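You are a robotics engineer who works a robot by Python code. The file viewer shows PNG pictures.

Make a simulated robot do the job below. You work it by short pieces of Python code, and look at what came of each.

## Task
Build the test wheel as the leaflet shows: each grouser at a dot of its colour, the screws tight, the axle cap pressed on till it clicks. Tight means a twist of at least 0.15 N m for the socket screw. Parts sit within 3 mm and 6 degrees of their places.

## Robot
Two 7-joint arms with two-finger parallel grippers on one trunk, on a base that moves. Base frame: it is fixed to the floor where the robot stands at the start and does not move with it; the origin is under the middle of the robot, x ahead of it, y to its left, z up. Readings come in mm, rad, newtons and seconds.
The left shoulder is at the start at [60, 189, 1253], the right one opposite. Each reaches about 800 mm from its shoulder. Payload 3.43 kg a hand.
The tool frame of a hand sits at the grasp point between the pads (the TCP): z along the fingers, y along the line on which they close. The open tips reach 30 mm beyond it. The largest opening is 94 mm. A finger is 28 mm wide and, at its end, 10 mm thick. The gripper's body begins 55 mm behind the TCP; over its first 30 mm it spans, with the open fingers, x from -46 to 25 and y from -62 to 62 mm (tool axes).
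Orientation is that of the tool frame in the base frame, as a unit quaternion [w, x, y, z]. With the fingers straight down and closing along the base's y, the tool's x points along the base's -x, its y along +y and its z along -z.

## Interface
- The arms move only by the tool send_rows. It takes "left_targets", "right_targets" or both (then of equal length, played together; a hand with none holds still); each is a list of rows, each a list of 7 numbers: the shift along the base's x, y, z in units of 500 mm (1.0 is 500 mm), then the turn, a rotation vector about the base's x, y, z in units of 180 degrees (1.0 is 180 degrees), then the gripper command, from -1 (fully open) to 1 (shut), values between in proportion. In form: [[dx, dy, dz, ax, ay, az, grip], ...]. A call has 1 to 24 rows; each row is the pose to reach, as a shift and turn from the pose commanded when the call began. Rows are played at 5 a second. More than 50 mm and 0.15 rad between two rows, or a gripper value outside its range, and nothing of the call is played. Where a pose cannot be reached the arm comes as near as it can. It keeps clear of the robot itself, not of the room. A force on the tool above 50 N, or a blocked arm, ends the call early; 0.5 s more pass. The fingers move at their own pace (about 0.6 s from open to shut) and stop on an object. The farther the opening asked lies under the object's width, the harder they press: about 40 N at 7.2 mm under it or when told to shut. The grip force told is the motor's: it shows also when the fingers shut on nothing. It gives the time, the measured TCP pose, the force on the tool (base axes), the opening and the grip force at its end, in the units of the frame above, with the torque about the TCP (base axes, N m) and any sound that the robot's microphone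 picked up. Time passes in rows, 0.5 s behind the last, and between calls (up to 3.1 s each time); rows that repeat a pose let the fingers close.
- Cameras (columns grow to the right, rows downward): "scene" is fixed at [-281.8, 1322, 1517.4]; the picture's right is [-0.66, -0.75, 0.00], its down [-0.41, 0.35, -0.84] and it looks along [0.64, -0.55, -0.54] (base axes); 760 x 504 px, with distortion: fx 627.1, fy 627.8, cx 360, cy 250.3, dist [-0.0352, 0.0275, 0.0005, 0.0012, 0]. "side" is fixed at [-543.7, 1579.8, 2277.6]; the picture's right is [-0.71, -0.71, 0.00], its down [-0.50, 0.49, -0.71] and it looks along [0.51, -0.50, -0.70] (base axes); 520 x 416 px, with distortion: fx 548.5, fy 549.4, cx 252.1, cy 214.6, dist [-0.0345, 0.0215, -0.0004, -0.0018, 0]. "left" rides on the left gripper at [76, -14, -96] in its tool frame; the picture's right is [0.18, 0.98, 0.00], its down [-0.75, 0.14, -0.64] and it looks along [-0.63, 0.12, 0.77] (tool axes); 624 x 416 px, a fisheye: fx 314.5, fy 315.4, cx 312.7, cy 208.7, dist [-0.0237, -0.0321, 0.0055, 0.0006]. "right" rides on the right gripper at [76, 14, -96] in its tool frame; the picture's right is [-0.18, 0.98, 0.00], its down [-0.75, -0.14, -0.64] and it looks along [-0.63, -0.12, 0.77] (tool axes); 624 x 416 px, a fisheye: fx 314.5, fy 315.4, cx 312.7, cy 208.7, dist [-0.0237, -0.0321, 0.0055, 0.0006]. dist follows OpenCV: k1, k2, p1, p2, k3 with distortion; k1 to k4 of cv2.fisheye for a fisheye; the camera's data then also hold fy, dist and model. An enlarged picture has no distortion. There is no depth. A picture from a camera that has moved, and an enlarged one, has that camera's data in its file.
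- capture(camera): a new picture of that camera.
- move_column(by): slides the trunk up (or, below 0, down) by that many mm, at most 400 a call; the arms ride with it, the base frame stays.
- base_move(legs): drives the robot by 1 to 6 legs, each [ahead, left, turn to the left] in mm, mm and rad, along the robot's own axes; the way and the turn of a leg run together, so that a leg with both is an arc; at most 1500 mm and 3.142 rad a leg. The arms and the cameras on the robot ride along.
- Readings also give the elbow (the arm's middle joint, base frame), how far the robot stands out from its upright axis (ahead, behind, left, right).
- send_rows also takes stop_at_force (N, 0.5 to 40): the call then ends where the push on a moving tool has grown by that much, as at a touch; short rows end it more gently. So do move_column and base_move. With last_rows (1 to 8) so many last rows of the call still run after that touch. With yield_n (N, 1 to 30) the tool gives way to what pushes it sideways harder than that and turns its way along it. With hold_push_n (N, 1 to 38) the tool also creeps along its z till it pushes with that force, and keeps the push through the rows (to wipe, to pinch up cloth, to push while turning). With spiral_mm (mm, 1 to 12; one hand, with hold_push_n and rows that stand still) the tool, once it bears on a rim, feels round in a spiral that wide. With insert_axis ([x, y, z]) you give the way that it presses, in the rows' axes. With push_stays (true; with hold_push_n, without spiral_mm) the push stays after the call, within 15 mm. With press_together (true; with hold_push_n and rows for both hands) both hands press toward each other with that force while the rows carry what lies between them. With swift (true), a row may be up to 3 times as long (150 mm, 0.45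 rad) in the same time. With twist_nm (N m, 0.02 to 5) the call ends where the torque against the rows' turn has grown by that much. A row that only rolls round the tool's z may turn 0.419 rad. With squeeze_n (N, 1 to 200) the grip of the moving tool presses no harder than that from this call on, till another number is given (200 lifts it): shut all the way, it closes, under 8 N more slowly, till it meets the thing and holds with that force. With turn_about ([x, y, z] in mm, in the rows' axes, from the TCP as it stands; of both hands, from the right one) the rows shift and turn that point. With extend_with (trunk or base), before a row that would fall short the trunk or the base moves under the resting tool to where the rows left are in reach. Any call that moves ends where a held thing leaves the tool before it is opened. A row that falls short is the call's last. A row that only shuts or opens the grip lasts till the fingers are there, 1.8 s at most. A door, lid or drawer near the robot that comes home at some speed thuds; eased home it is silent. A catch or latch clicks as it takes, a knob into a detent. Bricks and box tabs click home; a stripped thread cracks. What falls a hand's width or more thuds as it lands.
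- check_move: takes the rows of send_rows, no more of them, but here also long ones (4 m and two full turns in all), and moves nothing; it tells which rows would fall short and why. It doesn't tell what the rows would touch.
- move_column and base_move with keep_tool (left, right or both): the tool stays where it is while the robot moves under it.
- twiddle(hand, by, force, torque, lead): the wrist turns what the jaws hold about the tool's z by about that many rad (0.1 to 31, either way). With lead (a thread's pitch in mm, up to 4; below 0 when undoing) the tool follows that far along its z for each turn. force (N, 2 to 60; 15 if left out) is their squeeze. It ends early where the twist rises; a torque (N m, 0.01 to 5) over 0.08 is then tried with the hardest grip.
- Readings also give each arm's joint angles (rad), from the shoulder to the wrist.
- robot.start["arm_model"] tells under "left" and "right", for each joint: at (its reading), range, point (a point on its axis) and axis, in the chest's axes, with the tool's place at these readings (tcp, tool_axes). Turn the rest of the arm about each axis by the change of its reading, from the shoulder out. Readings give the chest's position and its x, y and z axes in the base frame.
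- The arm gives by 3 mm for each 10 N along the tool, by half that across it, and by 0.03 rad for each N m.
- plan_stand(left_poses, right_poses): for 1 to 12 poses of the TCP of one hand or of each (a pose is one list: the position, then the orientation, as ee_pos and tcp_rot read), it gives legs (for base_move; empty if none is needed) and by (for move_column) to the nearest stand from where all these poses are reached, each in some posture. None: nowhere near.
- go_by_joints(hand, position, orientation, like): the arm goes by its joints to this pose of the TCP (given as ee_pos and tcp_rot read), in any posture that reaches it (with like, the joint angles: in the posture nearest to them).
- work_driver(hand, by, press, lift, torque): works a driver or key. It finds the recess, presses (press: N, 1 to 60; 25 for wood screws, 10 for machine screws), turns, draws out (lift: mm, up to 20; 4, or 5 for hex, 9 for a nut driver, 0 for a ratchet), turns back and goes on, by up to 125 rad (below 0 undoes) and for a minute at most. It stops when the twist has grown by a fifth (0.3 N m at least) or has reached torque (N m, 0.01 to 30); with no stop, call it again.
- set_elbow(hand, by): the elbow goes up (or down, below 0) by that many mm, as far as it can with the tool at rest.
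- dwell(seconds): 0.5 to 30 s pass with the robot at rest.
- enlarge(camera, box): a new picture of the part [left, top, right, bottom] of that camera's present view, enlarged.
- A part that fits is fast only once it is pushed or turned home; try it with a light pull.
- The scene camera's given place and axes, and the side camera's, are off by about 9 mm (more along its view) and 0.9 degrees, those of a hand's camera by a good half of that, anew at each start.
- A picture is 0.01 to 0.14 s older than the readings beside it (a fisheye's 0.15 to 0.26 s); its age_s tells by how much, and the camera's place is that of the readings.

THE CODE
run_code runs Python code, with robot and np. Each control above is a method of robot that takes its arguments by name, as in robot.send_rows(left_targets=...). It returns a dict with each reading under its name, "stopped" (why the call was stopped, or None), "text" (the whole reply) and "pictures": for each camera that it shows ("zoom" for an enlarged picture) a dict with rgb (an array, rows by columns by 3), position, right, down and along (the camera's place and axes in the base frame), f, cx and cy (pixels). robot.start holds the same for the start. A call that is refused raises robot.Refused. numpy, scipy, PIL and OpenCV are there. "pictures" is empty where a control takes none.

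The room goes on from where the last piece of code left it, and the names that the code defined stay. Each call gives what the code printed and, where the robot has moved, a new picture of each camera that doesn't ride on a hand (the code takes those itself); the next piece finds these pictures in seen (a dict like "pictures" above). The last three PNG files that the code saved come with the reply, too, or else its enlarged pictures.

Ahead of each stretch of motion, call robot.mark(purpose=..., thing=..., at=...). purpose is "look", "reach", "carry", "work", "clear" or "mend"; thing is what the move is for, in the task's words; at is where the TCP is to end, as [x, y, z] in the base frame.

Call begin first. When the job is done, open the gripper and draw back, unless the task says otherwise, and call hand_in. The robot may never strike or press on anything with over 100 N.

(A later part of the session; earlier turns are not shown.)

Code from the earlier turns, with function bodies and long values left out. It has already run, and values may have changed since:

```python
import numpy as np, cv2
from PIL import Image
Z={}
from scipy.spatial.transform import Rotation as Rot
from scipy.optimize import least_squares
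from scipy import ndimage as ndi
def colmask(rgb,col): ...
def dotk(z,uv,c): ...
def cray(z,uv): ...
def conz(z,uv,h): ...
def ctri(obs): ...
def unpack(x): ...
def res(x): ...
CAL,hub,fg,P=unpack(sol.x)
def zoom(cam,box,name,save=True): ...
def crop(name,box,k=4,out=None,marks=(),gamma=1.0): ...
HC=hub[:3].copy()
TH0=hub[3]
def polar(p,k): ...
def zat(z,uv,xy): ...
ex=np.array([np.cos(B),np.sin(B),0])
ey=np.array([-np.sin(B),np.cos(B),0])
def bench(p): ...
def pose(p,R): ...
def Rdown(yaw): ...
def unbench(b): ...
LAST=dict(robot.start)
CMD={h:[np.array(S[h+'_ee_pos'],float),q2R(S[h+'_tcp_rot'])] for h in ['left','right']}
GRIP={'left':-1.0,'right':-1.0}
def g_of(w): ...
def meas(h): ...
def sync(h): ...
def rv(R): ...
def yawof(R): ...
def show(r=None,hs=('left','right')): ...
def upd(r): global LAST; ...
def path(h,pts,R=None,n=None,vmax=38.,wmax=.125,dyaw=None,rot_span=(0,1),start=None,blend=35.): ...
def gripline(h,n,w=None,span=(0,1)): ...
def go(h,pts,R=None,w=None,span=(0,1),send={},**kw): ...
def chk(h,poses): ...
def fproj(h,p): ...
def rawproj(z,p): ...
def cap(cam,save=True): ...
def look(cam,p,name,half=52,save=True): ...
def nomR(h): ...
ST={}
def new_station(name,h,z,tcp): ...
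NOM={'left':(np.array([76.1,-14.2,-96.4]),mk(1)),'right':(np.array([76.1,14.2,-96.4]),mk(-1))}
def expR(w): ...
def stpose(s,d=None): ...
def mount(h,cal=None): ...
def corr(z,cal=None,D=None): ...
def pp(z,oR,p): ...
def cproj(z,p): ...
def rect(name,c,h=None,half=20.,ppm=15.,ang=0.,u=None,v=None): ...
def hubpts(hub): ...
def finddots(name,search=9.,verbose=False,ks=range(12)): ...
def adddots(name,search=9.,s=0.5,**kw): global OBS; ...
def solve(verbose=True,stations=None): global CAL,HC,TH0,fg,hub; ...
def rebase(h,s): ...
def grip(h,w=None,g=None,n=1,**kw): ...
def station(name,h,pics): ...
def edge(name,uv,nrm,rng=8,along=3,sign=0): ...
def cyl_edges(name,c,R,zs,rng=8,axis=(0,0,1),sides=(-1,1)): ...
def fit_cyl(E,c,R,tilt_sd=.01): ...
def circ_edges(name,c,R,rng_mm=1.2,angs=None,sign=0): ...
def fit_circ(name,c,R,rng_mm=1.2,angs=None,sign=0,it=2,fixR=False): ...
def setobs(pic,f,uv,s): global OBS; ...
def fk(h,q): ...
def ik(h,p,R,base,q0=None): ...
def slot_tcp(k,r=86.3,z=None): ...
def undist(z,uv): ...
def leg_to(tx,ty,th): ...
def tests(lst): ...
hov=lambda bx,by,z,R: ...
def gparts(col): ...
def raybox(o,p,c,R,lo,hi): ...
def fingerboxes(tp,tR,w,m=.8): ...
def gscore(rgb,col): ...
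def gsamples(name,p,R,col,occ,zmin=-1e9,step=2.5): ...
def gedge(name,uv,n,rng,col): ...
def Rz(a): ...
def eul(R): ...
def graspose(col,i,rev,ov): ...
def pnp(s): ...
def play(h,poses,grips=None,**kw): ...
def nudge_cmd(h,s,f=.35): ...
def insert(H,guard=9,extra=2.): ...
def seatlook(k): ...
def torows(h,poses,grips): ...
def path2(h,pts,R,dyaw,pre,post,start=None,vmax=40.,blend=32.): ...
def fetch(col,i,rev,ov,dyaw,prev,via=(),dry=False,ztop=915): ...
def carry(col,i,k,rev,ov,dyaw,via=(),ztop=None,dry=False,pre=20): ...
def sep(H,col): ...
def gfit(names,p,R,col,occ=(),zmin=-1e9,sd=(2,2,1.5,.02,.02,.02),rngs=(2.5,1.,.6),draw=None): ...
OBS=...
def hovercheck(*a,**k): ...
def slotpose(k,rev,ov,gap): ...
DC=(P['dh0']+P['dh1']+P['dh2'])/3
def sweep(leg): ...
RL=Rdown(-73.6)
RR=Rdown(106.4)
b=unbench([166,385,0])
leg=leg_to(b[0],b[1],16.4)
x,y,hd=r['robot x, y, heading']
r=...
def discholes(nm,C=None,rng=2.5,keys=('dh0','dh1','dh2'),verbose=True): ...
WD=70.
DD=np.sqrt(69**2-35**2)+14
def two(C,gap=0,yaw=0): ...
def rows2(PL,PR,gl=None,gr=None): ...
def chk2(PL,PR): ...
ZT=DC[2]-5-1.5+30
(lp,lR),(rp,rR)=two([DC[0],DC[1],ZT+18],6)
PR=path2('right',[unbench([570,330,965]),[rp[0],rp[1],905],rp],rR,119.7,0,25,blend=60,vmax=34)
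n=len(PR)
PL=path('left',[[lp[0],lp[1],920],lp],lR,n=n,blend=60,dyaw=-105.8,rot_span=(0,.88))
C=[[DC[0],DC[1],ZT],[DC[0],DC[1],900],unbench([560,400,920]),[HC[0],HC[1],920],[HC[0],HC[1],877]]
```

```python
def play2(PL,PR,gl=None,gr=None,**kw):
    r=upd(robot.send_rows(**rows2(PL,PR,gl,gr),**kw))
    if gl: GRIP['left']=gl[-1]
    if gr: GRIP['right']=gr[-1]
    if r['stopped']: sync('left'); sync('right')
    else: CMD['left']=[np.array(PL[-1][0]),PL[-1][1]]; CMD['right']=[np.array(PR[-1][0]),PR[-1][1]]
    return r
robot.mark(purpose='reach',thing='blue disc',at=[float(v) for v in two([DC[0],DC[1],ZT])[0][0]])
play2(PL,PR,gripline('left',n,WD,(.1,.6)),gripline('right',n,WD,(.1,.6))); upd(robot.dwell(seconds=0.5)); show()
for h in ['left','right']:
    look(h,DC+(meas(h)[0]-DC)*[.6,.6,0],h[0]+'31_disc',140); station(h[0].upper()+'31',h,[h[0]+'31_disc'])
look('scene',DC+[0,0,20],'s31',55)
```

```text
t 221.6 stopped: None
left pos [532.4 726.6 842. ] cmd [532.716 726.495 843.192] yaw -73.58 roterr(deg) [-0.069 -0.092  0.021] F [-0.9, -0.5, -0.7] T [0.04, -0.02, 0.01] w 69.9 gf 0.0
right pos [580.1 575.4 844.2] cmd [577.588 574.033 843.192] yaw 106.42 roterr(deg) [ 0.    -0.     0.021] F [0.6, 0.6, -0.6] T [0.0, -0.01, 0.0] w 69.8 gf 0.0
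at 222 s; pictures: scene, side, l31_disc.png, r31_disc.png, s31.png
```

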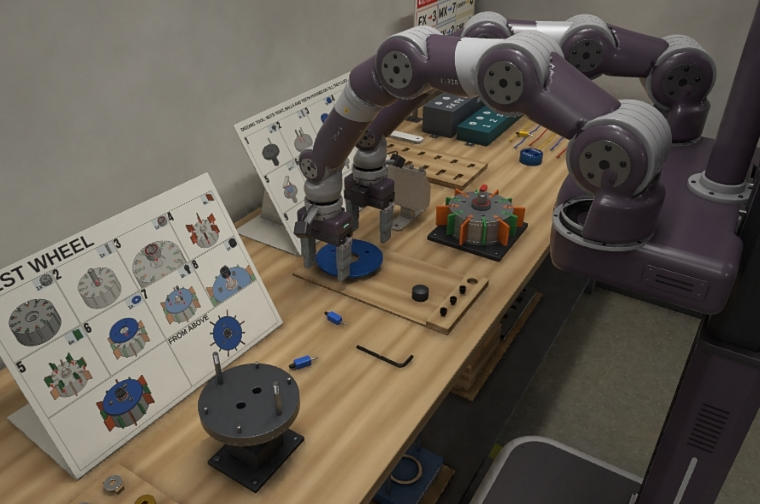

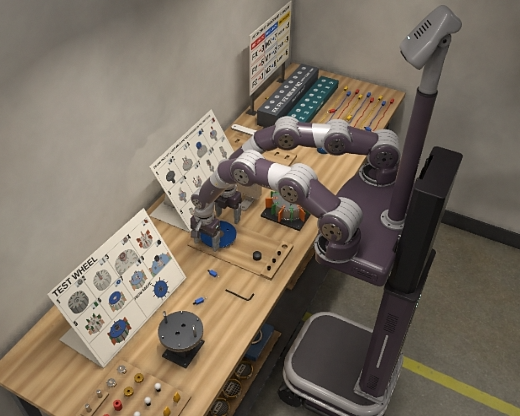

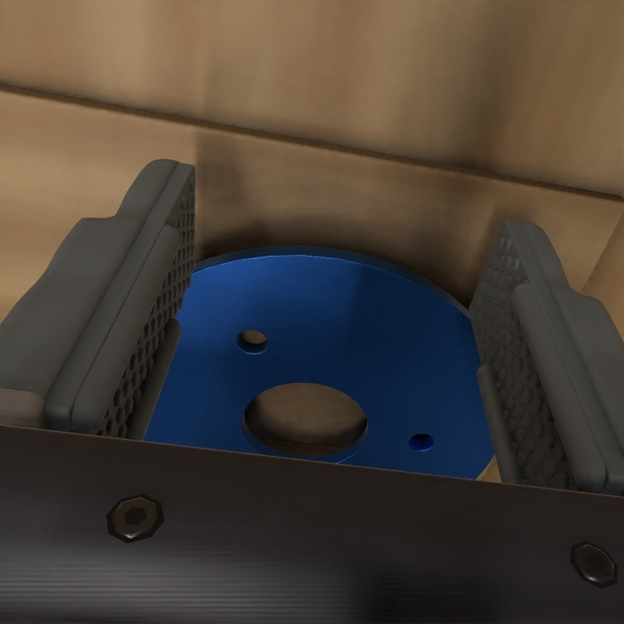

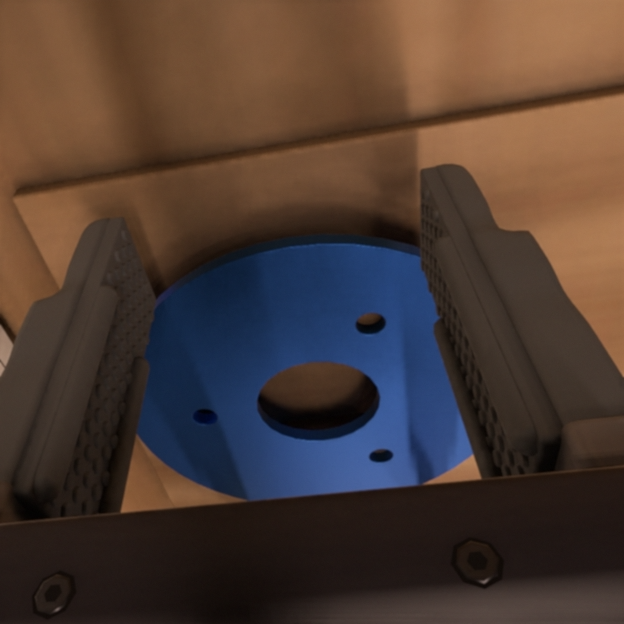

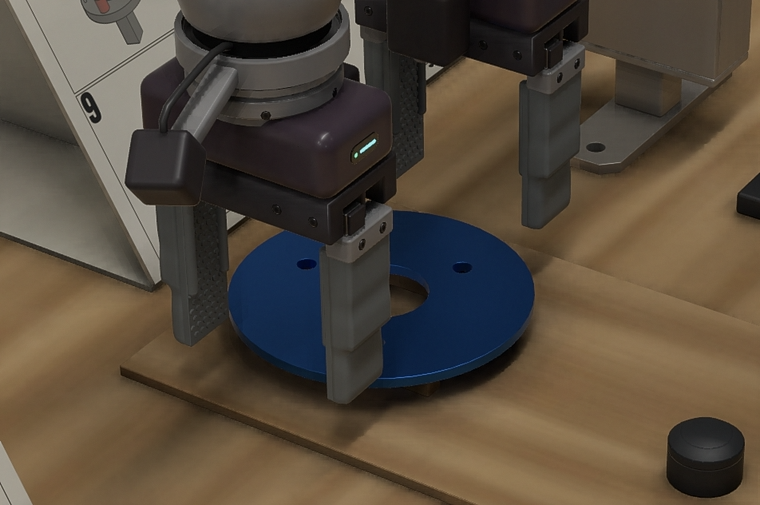

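```python
DT=5.
def bscore(a):
    a=np.array(a,float); return (a[...,2]-a[...,0])/(a[...,2]+a[...,0]+12)
def bedge(name,uv,n,rng):
    im=Z[name]['rgb'].astype(np.float32); t=np.array([-n[1],n[0]]); pad=4; s=np.arange(-rng-pad,rng+pad+.01,.25); a=np.arange(-1.,2)
    G=(uv+s[None,:,None]*n+a[:,None,None]*t).astype(np.float32)
    pr=cv2.remap(im,G[...,0],G[...,1],cv2.INTER_LINEAR,borderMode=cv2.BORDER_REPLICATE).mean(0)
    sc=bscore(pr); d=-ndi.gaussian_filter1d(sc,4,order=1,mode='nearest'); k=pad*4
    d=d*((np.roll(sc,10)>.14)&(np.roll(sc,-12)<.08)); d[:k]=0; d[-k:]=0; i=d.argmax()
    if d[i]<=.004: return None
    ci,co=pr[max(i-14,0):i-9].mean(0),pr[i+9:i+14].mean(0); dv=co-ci; f=((pr[i-9:i+10]-ci)@dv)/(dv@dv)
    return uv+(s[i-9]-.125+.25*np.clip(1-f,-.1,1.1).sum())*n
DCIRC=[((0,0),69.,1,4),((0,0),21.65,-1,7.5)]+[((41*np.cos(a),41*np.sin(a)),4.42,-1,24) for a in np.radians([0,120,240])]
def dsamples(name,C,R,occ,extra=None):
    o,_=corr(Z[name]); ol=R.T@(o-C); H_,W_=Z[name]['rgb'].shape[:2]; out=[]
    for c,r,sg,step in DCIRC:
        for a in np.radians(np.arange(0,360,step)):
            e=np.array([np.cos(a),np.sin(a),0]); q=np.array([c[0],c[1],0])+r*e; nrm=sg*e; v=ol-q
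            dot=nrm@v/np.linalg.norm(v)
            if abs(dot)<.06: continue
            if dot>0:
                q=q-[0,0,DT]
                if sg<0:
                    top=q+(ol-q)*(DT/(ol[2]-q[2]))
                    if np.linalg.norm(top[:2]-c)>r-.7: continue
            wq=C+R@q; uv=cproj(name,wq)
            if not(8<uv[0]<W_-8 and 8<uv[1]<H_-8) or (wq-o)@corr(Z[name])[1][:,2]<10: continue
            if any(raybox(o,wq,*bx) for bx in occ) or (extra and extra(o,wq)): continue
            t=cproj(name,wq+R@np.array([-e[1],e[0],0])*.1)-uv; n=np.array([t[1],-t[0]])/np.linalg.norm(t); m=cproj(name,wq+R@nrm)-uv
            if n@m<0: n=-n
            out.append((q,uv,n,max(n@m,.3*Z[name]['f']/np.linalg.norm(wq-o))))
    return out
def dmeasure(name,C,R,occ,rg,extra=None):
    m=[]
    for q,uv,n,ppm in dsamples(name,C,R,occ,extra):
        e=bedge(name,uv,n,max(rg*ppm,1.5))
        if e is not None: m.append((q,e,n))
    return [np.array(a) for a in zip(*m)] if m else None
def handocc(sts):
    occ=[]
    for s in sts: occ+=fingerboxes(*stpose(s),LAST[ST[s]['h']+'_width'],1.5)
    return occ
def stprior(s,d,k=1.):
    st=ST[s]; p,R=stpose(s,d)
    return np.concatenate([d[:3]/(1.2*k),d[3:]/2.2,(p+R@NOM[st['h']][0]-st['cp'])/(1.2*k),rv(R@NOM[st['h']][1]@st['cR'].T)*1000/2.2])
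def ddraw(names,C,R,M,out):
    ims=[]
    for nm in names:
        im=np.ascontiguousarray((255*(Z[nm]['rgb']/255.)**.7).astype(np.uint8))
        for q,uv,n,ppm in dsamples(nm,C,R,[]): cv2.circle(im,(int(round(uv[0])),int(round(uv[1]))),1,(0,255,255),-1)
        if M.get(nm):
            for e in M[nm][1]: cv2.circle(im,(int(round(e[0])),int(round(e[1]))),1,(255,255,0),-1)
        ims.append(cv2.resize(im,(int(im.shape[1]*624/im.shape[0]),624)))
    Image.fromarray(np.hstack(ims)).save(out)
def st_from_disc(s,names,C,R,sts):
    for rg in (3,1.2,.6):
        M={nm:dmeasure(nm,C,R,handocc(sts),rg) for nm in names}
        def f(d):
            return np.concatenate([((pp(Z[nm],corr(Z[nm],None,{s:d}),C+Q@R.T)-E)*N).sum(1)/.6 for nm,(Q,E,N) in M.items()]+[stprior(s,d)])
        o=least_squares(f,ST[s]['d'],loss='soft_l1'); ST[s]['d']=o.x
    print(s,[len(m[0]) for m in M.values()],'med %.2f'%np.median(np.abs(o.fun)),o.x.round(2),'sd',np.sqrt(np.diag(np.linalg.inv(o.jac.T@o.jac)))[:3].round(2)); return M
RD=Rz(16.4); M={}
M.update(st_from_disc('L31',['l31_disc'],DC,RD,['L31','R31'])); M.update(st_from_disc('R31',['r31_disc'],DC,RD,['L31','R31']))
ddraw(['l31_disc','r31_disc'],DC,RD,M,'a.png')
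for s,h in [('L31','left'),('R31','right')]:
    p,R=stpose(s); print(s,bench(p-DC),'true-cmd',bench(p-CMD[h][0]),np.degrees(rv(R@CMD[h][1].T)))
mk=[cproj('s31',p+R@np.array([x,y,30])) for p,R in [stpose('L31'),stpose('R31')] for x in(-13.8,13.8) for y in(-35.8,35.8)]
crop('s31',(150,130,600,430),2,marks=mk,gamma=.6)
```

```text
L31 [50] med 0.33 [0.16 0.47 0.87 0.28 0.76 0.03] sd [0.14 0.15 0.27]
R31 [78] med 0.39 [-0.36 -1.33 -0.06  0.31  0.64  0.17] sd [0.14 0.13 0.25]
L31 [ 0.015 80.062 41.18 ] true-cmd [ 0.015  0.597 -0.32 ] [-0.053 -0.048  0.022]
R31 [  2.076 -80.035  42.445] true-cmd [ 2.076 -0.571  0.945] [0.018 0.037 0.03 ]
at 222 s; pictures: a.png, s31_c.png
```

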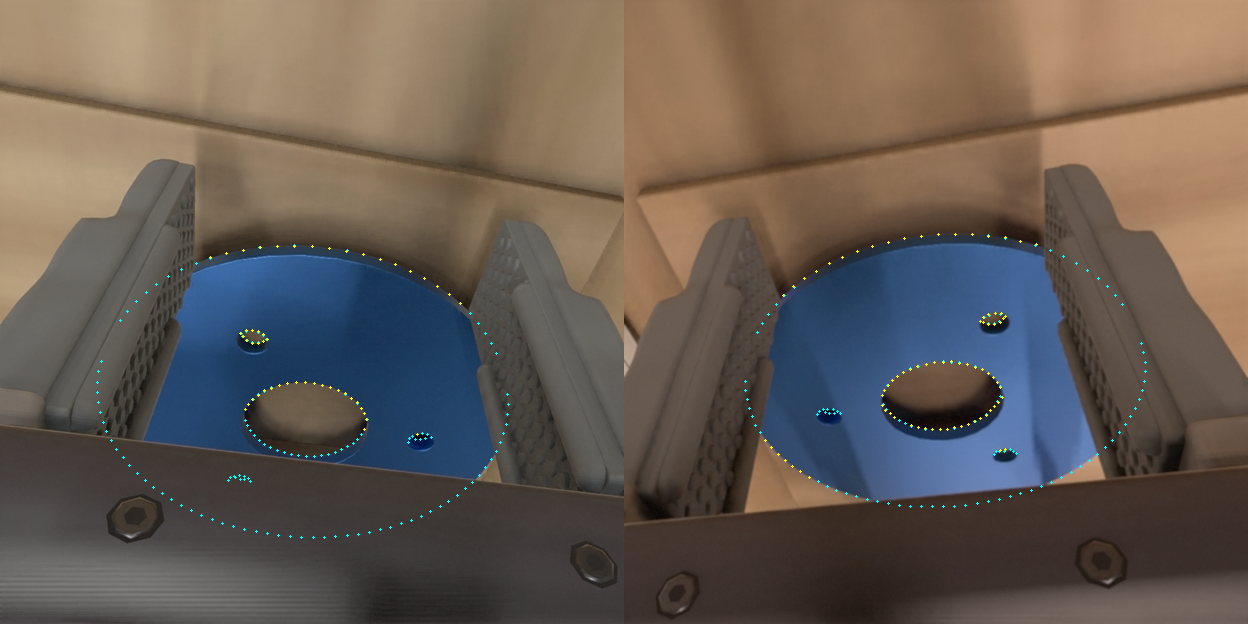

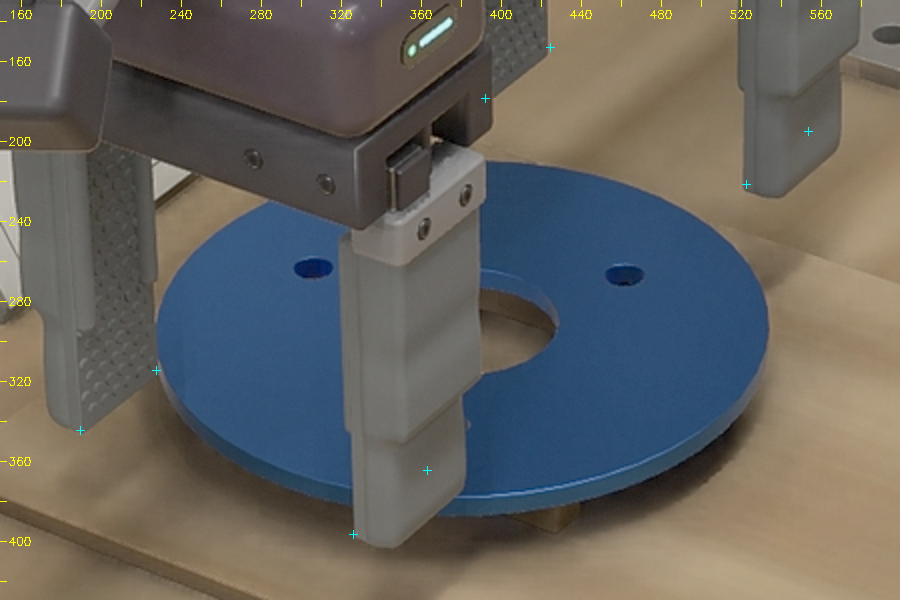

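```python
nudge_cmd('left','L31',.8); nudge_cmd('right','R31',.8)
ZT=DC[2]-5-2+30
(lp,lR),(rp,rR)=two([DC[0],DC[1],ZT],1.5)
l1,r1=two([DC[0],DC[1],ZT+3],5)
PL=path('left',[l1[0],lp],lR,n=5,blend=4); PR=path('right',[r1[0],rp],rR,n=5,blend=4)
play2(PL,PR); upd(robot.dwell(seconds=0.5)); show()
def look2(tag,C,half=140):
    for h in ['left','right']:
        look(h,np.array(C)+(meas(h)[0]-C)*[.6,.6,0],h[0]+tag+'_disc',half,save=False); station(h[0].upper()+tag,h,[h[0]+tag+'_disc'])
    look('scene',np.array(C)+[0,0,5],'s'+tag,46,save=False)
look2('32',DC); M={}
for s in ['L32','R32']: M.update(st_from_disc(s,[s.lower()+'_disc'],DC,RD,['L32','R32']))
ddraw(['l32_disc','r32_disc'],DC,RD,M,'a.png')
for s,h in [('L32','left'),('R32','right')]:
    p,R=stpose(s); print(s,bench(p-DC),'true-cmd',bench(p-CMD[h][0]),np.degrees(rv(R@CMD[h][1].T)))
    for y in(-35,35):
        q=p+R@np.array([-13.8,y,30])-DC; print('   corner r %.2f, below disc bottom %.2f'%(np.linalg.norm(q[:2]),-q[2]-5))
Image.fromarray(Z['s32']['rgb']).save('b.png')
```

```text
t 223.4 stopped: None
left pos [533.7 722.4 825.8] cmd [533.986 722.178 824.692] yaw -73.58 roterr(deg) [-0.137 -0.183  0.021] F [0.4, -0.4, 0.9] T [-0.01, -0.03, 0.01] w 69.9 gf 0.0
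right pos [576.8 578.8 824.2] cmd [576.317 578.35  824.692] yaw 106.42 roterr(deg) [ 0.    -0.     0.021] F [0.3, 0.5, 0.8] T [-0.01, -0.03, 0.0] w 69.8 gf 0.0
L32 [40] med 0.38 [ 0.37 -0.53  0.29  0.82  1.03  0.16] sd [0.13 0.16 0.26]
R32 [57] med 0.44 [-0.94 -1.41  0.34 -0.98  1.45  0.29] sd [0.13 0.18 0.27]
L32 [-0.007 74.641 24.402] true-cmd [-0.007 -0.324  1.402] [-0.09  -0.125  0.03 ]
   corner r 70.09, below disc bottom 0.63
   corner r 70.17, below disc bottom 0.51
R32 [ -0.708 -75.761  22.851] true-cmd [-0.708 -0.797 -0.149] [-0.056  0.083  0.037]
   corner r 70.78, below disc bottom 2.21
   corner r 71.58, below disc bottom 2.10
at 223 s; pictures: scene, side, a.png, b.png
```

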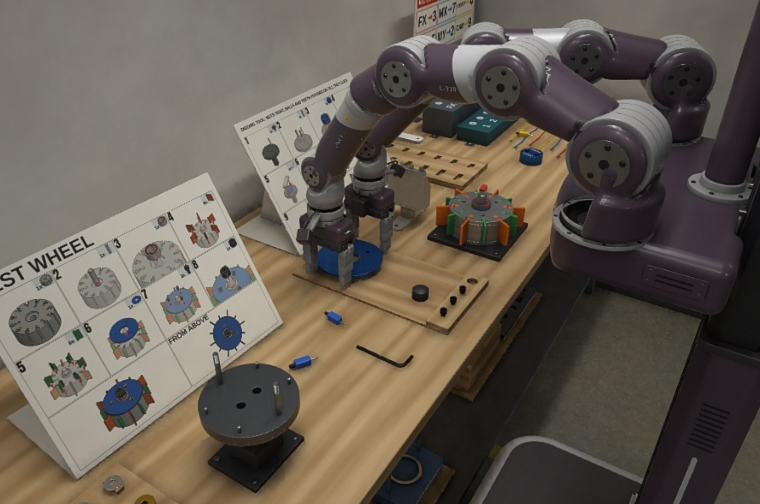

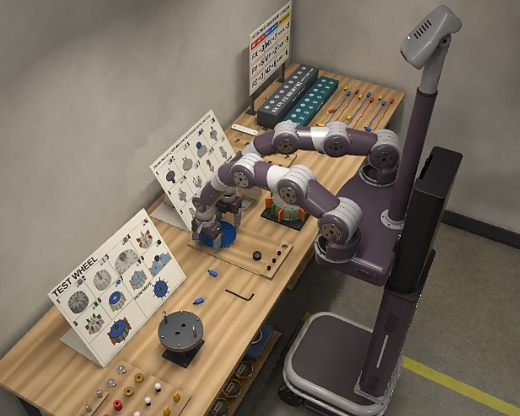

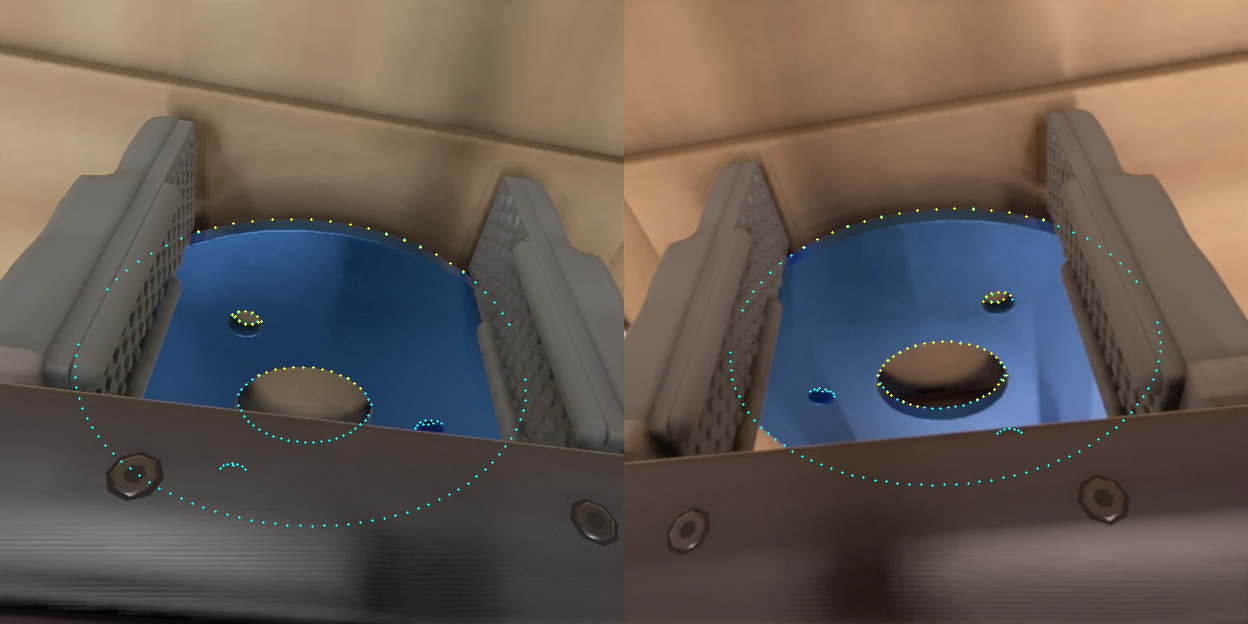

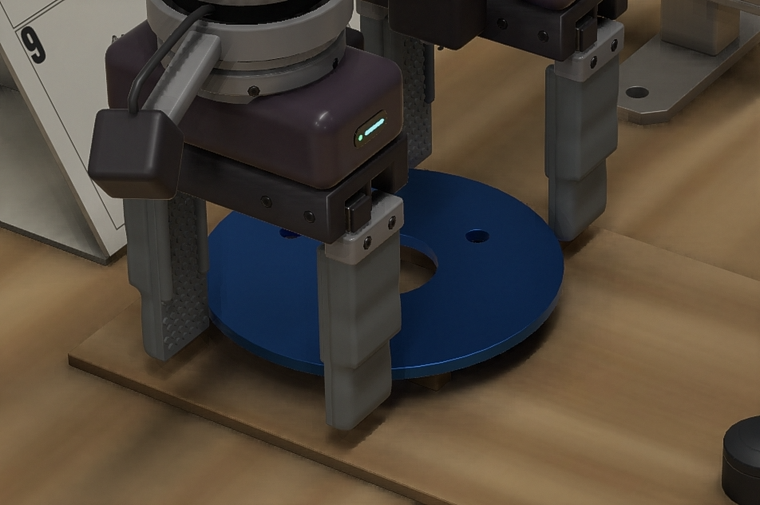

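```python
robot.mark(purpose='work',thing='blue disc (squeeze it between both hands)',at=[float(v) for v in two([DC[0],DC[1],ZT])[0][0]])
l=CMD['left'][0]-ey*1.4-[0,0,1.3]; r_=CMD['right'][0]+ey*2.4+ex*.5
play2([(CMD['left'][0]-ey*.5-[0,0,1.3],lR),(l,lR)],[(CMD['right'][0]+ey*1.2+ex*.5,rR),(r_,rR)]); show()
mid=(meas('left')[0]-meas('right')[0])/2
r=play2([tuple(CMD['left'])]*4,[tuple(CMD['right'])]*4,hold_push_n=16,press_together=True,turn_about=[float(v) for v in mid]); show()
print(r['text'])
print('forces in bench',bench(LAST['left_wrist_force']),bench(LAST['right_wrist_force']),'distance',np.linalg.norm(meas('left')[0]-meas('right')[0]))
```

```text
t 224.0 stopped: None
left pos [533.4 721.3 823.1] cmd [534.382 720.835 823.392] yaw -73.58 roterr(deg) [-0.16  -0.023  0.021] F [-1.3, 3.8, 1.1] T [0.08, 0.02, 0.02] w 70.1 gf 0.7
right pos [575.6 579.4 823.9] cmd [576.119 580.793 824.692] yaw 106.42 roterr(deg) [-0.183  0.137  0.021] F [1.3, -4.3, 1.9] T [-0.08, -0.03, 0.02] w 69.8 gf 0.1
  >> left joints allow a turn about the tool's z of: [1.396, -4.363]
  >> right joints allow a turn about the tool's z of: [4.189, -1.745]
t 225.2 stopped: None
left pos [534.8 718.8 824.5] cmd [534.382 720.835 823.392] yaw -73.74 roterr(deg) [ 0.389  0.138 -0.14 ] F [-4.1, 12.2, 1.2] T [0.29, -0.04, -0.15] w 73.4 gf 13.4
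right pos [575.3 580.9 823.5] cmd [576.119 580.793 824.692] yaw 106.67 roterr(deg) [-0.596  0.16   0.273] F [3.5, -10.8, 2.1] T [-0.24, -0.07, 0.12] w 70.3 gf 1.5
  >> left joints allow a turn about the tool's z of: [1.396, -4.363]
  >> right joints allow a turn about the tool's z of: [4.189, -1.745]
time_s: 225.2
left_ee_pos: [534.8, 718.8, 824.5]
left_tcp_rot: [-0.003, 0.6, 0.8, 0.002]
left_wrist_force: [-4.1, 12.2, 1.2]
left_mean force: [-3.97, 12.47, 1.04]
left_ft_torque: [0.29, -0.04, -0.15]
left_width: 73.4
left_grasp_force: 13.4
left_joint angles: [-0.073, 1.164, 0.321, 1.061, -0.014, 0.595, -1.489]
left_elbow: [355.7, 680.3, 1233.7]
right_ee_pos: [575.3, 580.9, 823.5]
right_tcp_rot: [0.005, 0.802, -0.597, 0.002]
right_wrist_force: [3.5, -10.8, 2.1]
right_mean force: [3.88, -11.86, 1.58]
right_ft_torque: [-0.24, -0.07, 0.12]
right_width: 70.3
right_grasp_force: 1.5
right_joint angles: [-0.393, 1.422, -0.012, 0.995, -0.01, 0.744, -1.175]
right_elbow: [411.5, 454.0, 1207.0]
left joints allow a turn about the tool's z of: [1.396, -4.363]
right joints allow a turn about the tool's z of: [4.189, -1.745]
trunk travel left (down, up): [-764.0, 226.0]
robot x, y, heading: [54.2, 413.1, 0.286]
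stands out: [602.0, 245.0, 260.0, 274.0]
chest position: [55.0, 416.5, 1192.7]
chest axes: [[0.9591, 0.2829, -0.0024], [-0.283, 0.9591, -0.0006], [0.0021, 0.0013, 1.0]]
forces in bench [-0.489 12.861  1.2  ] [  0.308 -11.349   2.1  ] distance 143.7277287095291
at 225 s; pictures: scene, side
```

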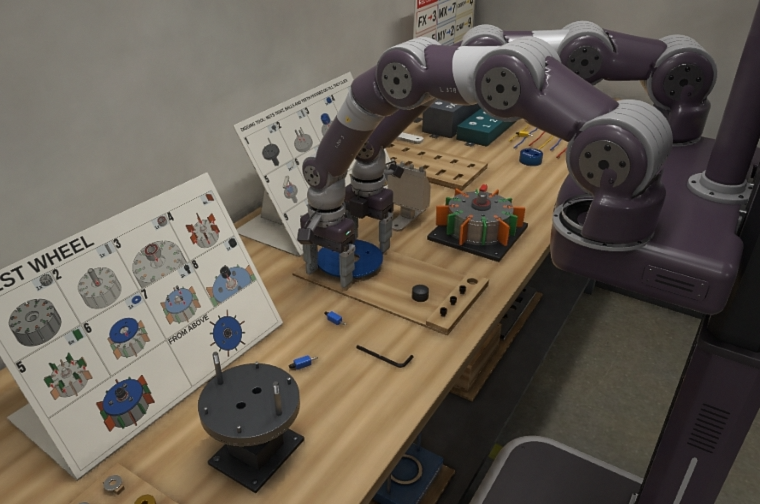

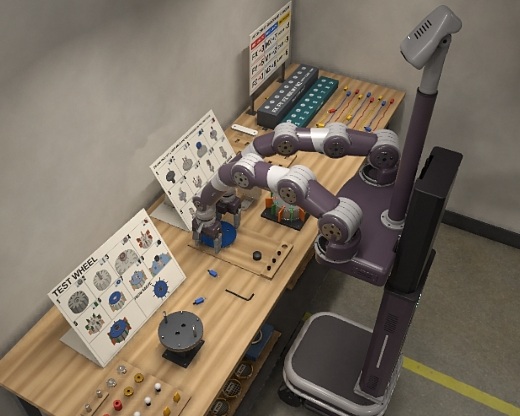

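```python
upd(robot.dwell(seconds=0.5)); show()
look2('33',DC); M={}
def dfit(names,C,R,sts,free_st=True,sd=(3,3,3,.03,.03,.03),rgs=(3,1.2,.6),extra=None,more=None):
    """disc pose and the two hand poses together"""
    x=np.concatenate([np.zeros(6)]+[ST[s]['d'] for s in sts]); sd=np.array(sd)
    po=lambda x:(C+x[:3],Rot.from_rotvec(x[3:6]).as_matrix()@R)
    Dd=lambda x:{s:x[6+6*i:12+6*i] for i,s in enumerate(sts)}
    Q0=dict(P); Q0.update(hubpts(hub)); ob=[o for o in OBS if Z[o[0]].get('st') in sts]
    for rg in rgs:
        M={nm:dmeasure(nm,*po(x),handocc(sts),rg*(1 if nm[0] in 'lr' else 1.),extra) for nm in names}; M={k:v for k,v in M.items() if v}
        def f(x):
            a,b=po(x); D=Dd(x)
            r=[((pp(Z[nm],corr(Z[nm],None,D),a+Q@b.T)-E)*N).sum(1)/.6 for nm,(Q,E,N) in M.items()]
            r+=[(pp(Z[pic],corr(Z[pic],None,D),Q0[ft])-uv)/sg for pic,ft,uv,sg in ob]
            if more: r.append(more(D))
            return np.concatenate(r+[stprior(s,D[s]) for s in sts]+[x[:6]/sd])
        o=least_squares(f,x,loss='soft_l1',x_scale='jac'); x=o.x
        for s in sts: ST[s]['d']=Dd(x)[s].copy()
    print({k:len(m[0]) for k,m in M.items()},'med %.2f'%np.median(np.abs(o.fun)),'sd',np.sqrt(np.diag(np.linalg.inv(o.jac.T@o.jac)))[:6].round(3))
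    return (*po(x),M)
C,R,M=dfit(['l33_disc','r33_disc','s33'],DC,RD,['L33','R33'],sd=(2,2,.3,.005,.005,.03))
print('disc moved',bench(C-DC),eul(R))
def corners(C,R,sts):
    for s in sts:
        p,Rr=stpose(s); w=LAST[ST[s]['h']+'_width']; print(s,bench(p-C).round(2),ST[s]['d'].round(1))
        for y in(-w/2,w/2):
            q=R.T@(p+Rr@np.array([-13.8,y,30])-C); print('   corner r %.2f, below disc bottom %.2f'%(np.linalg.norm(q[:2]),-q[2]-5))
corners(C,R,['L33','R33'])
ddraw(['l33_disc','r33_disc'],C,R,M,'a.png'); Image.fromarray(Z['s33']['rgb']).save('b.png')
ims=[]
for h,s in [('left','L33'),('right','R33')]:
    p,Rr=stpose(s); ims.append(np.hstack([cv2.resize((255*(look(h,p+Rr@np.array([-14,y,26]),'tmp',40,save=False)['rgb']/255.)**.6).astype(np.uint8),(450,450)) for y in(-35,35)]))
Image.fromarray(np.vstack(ims)).save('c.png')
```

```text
t 225.7 stopped: None
left pos [534.8 718.8 824.4] cmd [534.382 720.835 823.392] yaw -73.83 roterr(deg) [ 0.481  0.069 -0.231] F [-3.6, 13.2, 1.0] T [0.24, 0.11, -0.05] w 73.3 gf 14.5
right pos [575.3 580.8 823.5] cmd [576.119 580.793 824.692] yaw 106.67 roterr(deg) [-0.596  0.16   0.273] F [3.5, -11.1, 1.6] T [-0.22, -0.08, 0.16] w 70.3 gf 1.7
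{'l33_disc': 37, 'r33_disc': 60, 's33': 59} med 0.34 sd [0.348 0.296 0.305 0.001 0.002 0.003]
disc moved [-0.15  -0.071 -0.312] [13.336  0.034  0.203]
L33 [ 0.76 72.49 22.22] [ 0.5  1.1 -0.8  0.6  0.8  0.7]
   corner r 69.12, below disc bottom 3.15
   corner r 69.69, below disc bottom 3.07
R33 [  0.25 -73.59  22.34] [ 0.7 -1.2  0.2 -0.2  0.2  0. ]
   corner r 69.48, below disc bottom 2.77
   corner r 69.75, below disc bottom 2.38
at 226 s; pictures: scene, side, a.png, b.png, c.png
```

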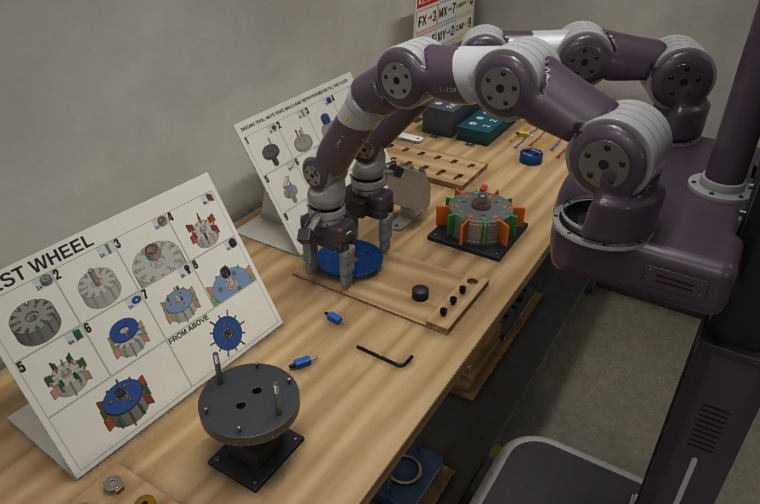

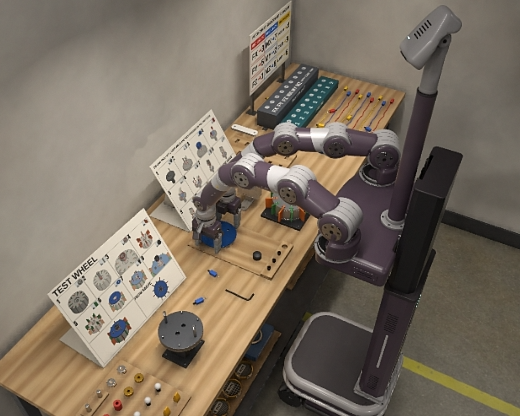

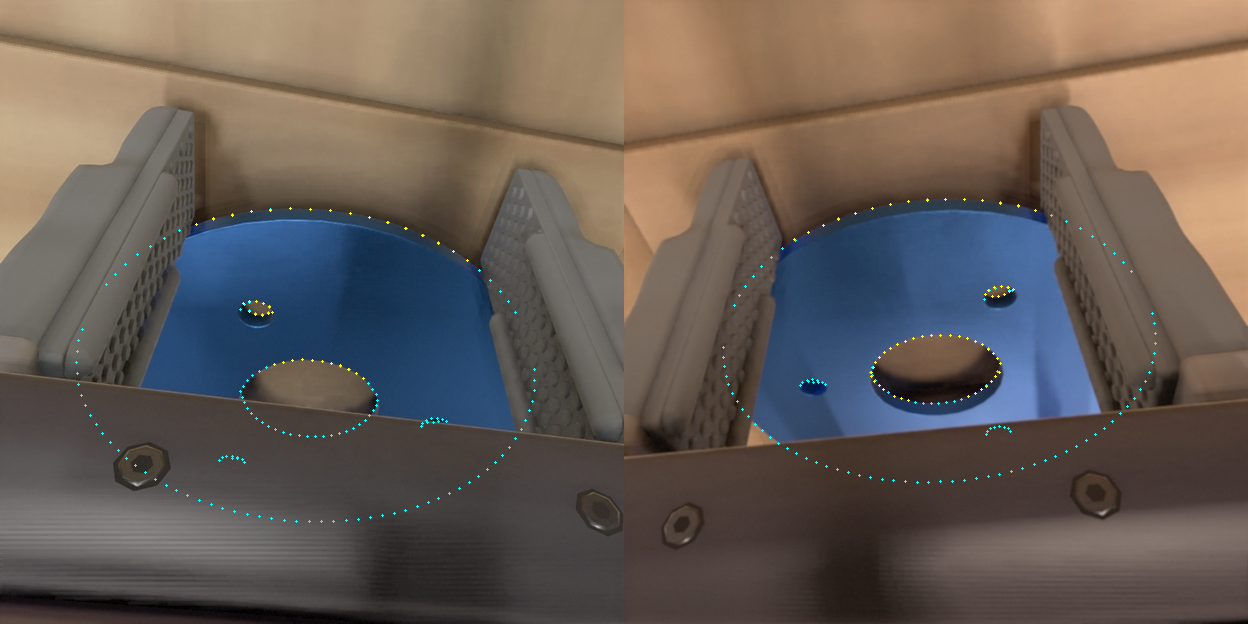

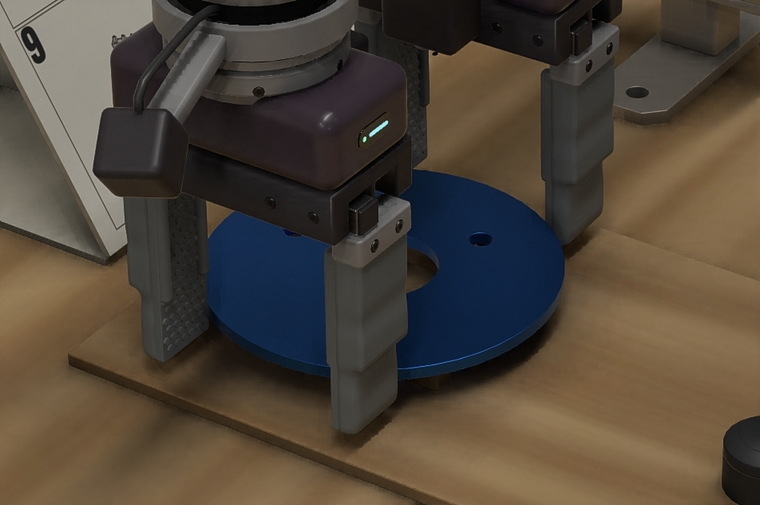

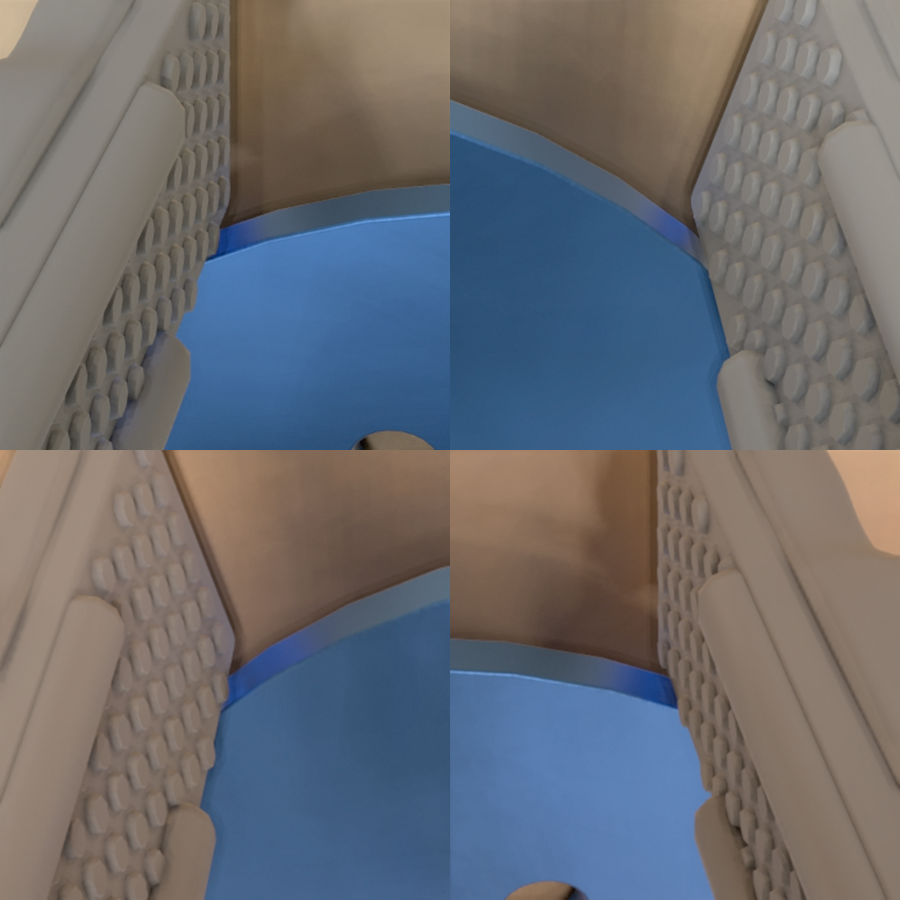

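```python
def carry2(steps,C,push=14,**kw):
    """steps: (shift, rotation vector in rad) of the disc's middle C"""
    rows=lambda h:[[float(v) for v in list(np.array(s)/500)+list(np.array(w)/np.pi)+[GRIP[h]]] for s,w in steps]
    ta=np.array(C)-meas('right')[0]
    if push: kw.update(hold_push_n=push,press_together=True)
    r=upd(robot.send_rows(left_targets=rows('left'),right_targets=rows('right'),turn_about=[float(v) for v in ta],**kw))
    sync('left'); sync('right'); show()
    print('forces in bench',bench(LAST['left_wrist_force']),bench(LAST['right_wrist_force']),'distance %.1f'%np.linalg.norm(meas('left')[0]-meas('right')[0]))
    return r
robot.mark(purpose='carry',thing='blue disc',at=[float(v) for v in two([HC[0],HC[1],HC[2]+28])[0][0]])
C33,R33=C.copy(),R.copy()
carry2([([0,0,z],[0,0,0]) for z in [1,3,6,9,11,12]],C33)
upd(robot.dwell(seconds=0.5)); show()
look2('34',C33+[0,0,12])
C,R,M=dfit(['l34_disc','r34_disc','s34'],C33+[0,0,12],R33,['L34','R34']); print(bench(C-DC),eul(R)); corners(C,R,['L34','R34'])
ddraw(['l34_disc','r34_disc'],C,R,M,'a.png'); Image.fromarray(Z['s34']['rgb']).save('b.png')
```

```text
t 227.3 stopped: None
left pos [533.4 719.7 835.7] cmd [533.4 719.7 835.7] yaw -73.65 roterr(deg) [0. 0. 0.] F [-3.3, 12.7, -0.5] T [0.3, 0.09, -0.04] w 71.7 gf 7.5
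right pos [575.9 580.1 833.4] cmd [575.9 580.1 833.4] yaw 106.58 roterr(deg) [0. 0. 0.] F [3.4, -12.9, -0.9] T [-0.28, -0.1, 0.04] w 70.2 gf 1.8
  >> left joints allow a turn about the tool's z of: [1.396, -4.363]
  >> right joints allow a turn about the tool's z of: [4.189, -1.745]
forces in bench [ 0.42  13.115 -0.5  ] [ -0.381 -13.335  -0.9  ] distance 145.9
t 227.8 stopped: None
left pos [533.4 719.7 835.6] cmd [533.4 719.7 835.7] yaw -73.65 roterr(deg) [0. 0. 0.] F [-3.2, 13.1, -0.6] T [0.31, 0.13, 0.02] w 71.7 gf 7.2
right pos [575.9 580.2 833.4] cmd [575.9 580.1 833.4] yaw 106.51 roterr(deg) [-0.184  0.137 -0.069] F [2.3, -13.4, -1.4] T [-0.28, -0.12, 0.09] w 70.2 gf 1.7
{'l34_disc': 34, 'r34_disc': 63, 's34': 62} med 0.33 sd [0.468 0.397 0.404 0.001 0.002 0.003]
[-0.021 -0.827 10.8  ] [13.108  0.125  0.573]
L34 [ 0.42 72.87 22.48] [ 1.8 -0.2 -0.6 -0.   0.2 -0. ]
   corner r 69.04, below disc bottom 3.40
   corner r 69.51, below disc bottom 3.10
R34 [  0.01 -73.52  22.08] [ 0.2 -1.3  1.2  0.7  0.1 -0.4]
   corner r 69.51, below disc bottom 2.69
   corner r 69.82, below disc bottom 2.27
at 228 s; pictures: scene, side, a.png, b.png
```

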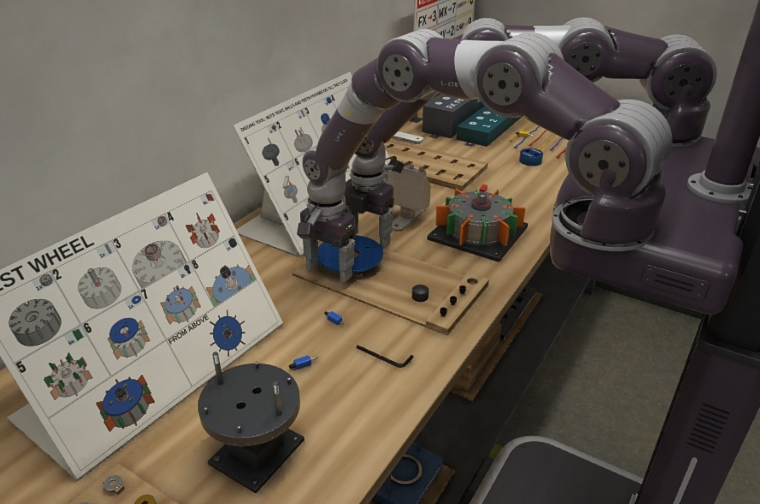

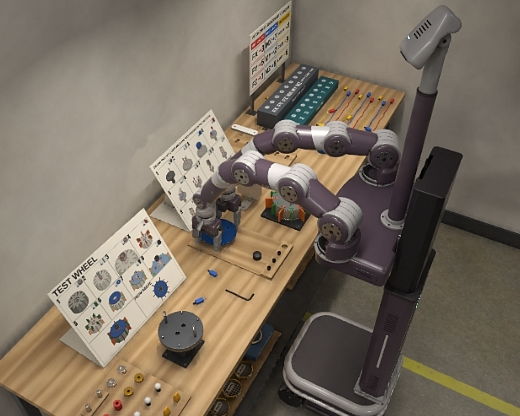

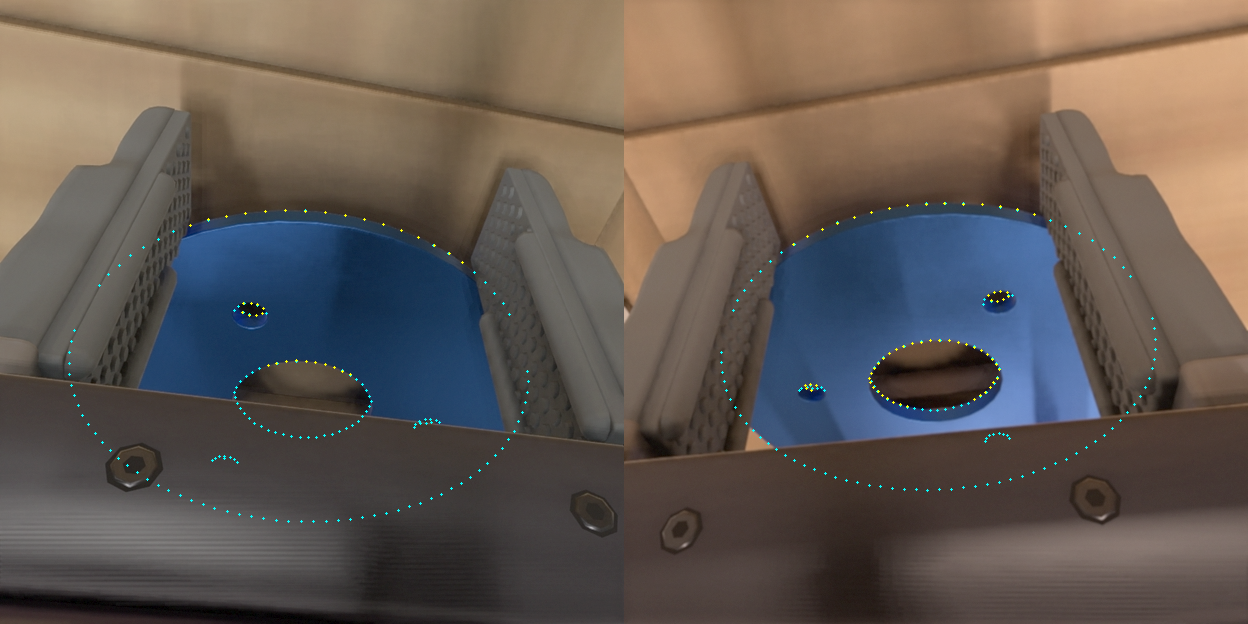

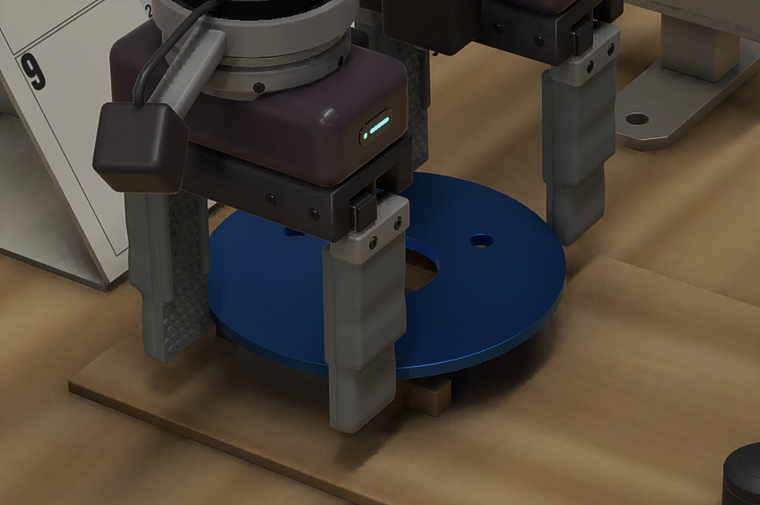

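```python
C34,R34=C.copy(),R.copy()
GOAL=np.array([HC[0],HC[1],HC[2]+9.8+5+4.5])
pts=[unbench([712,465,835]),unbench([562,415,895]),[HC[0],HC[1],895],GOAL]
ps=[p for p,_ in path('left',pts,np.eye(3),n=24,blend=40,start=(C34,np.eye(3)))]
w=rv(Rz(TH0+30)@R34.T); print(np.degrees(w))
steps=[(p-C34,w*np.clip((i-1)/17,0,1)) for i,p in enumerate(ps)]
print([bench(p).round().tolist() for p in ps], max(np.linalg.norm(np.diff([C34]+ps,axis=0),axis=1)))
def hp(h,s,w): 
    dR=Rot.from_rotvec(w).as_matrix(); return (C34+s+dR@(CMD[h][0]-C34),dR@CMD[h][1])
c=chk2([hp('left',*s) for s in steps],[hp('right',*s) for s in steps]); print(c)
```

```text
[-0.522 -0.267  3.481]
[[715.0, 466.0, 817.0], [710.0, 464.0, 826.0], [698.0, 460.0, 838.0], [682.0, 455.0, 847.0], [666.0, 450.0, 854.0], [649.0, 444.0, 860.0], [632.0, 438.0, 867.0], [616.0, 433.0, 873.0], [599.0, 427.0, 880.0], [583.0, 420.0, 886.0], [570.0, 408.0, 891.0], [562.0, 391.0, 894.0], [559.0, 373.0, 895.0], [557.0, 354.0, 895.0], [556.0, 336.0, 895.0], [554.0, 317.0, 895.0], [552.0, 298.0, 895.0], [551.0, 279.0, 895.0], [549.0, 261.0, 895.0], [548.0, 242.0, 895.0], [546.0, 224.0, 892.0], [545.0, 210.0, 883.0], [545.0, 206.0, 873.0], [545.0, 205.0, 868.0]] 18.759370811602512
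every row is in reach
at 228 s; pictures: scene, side
```

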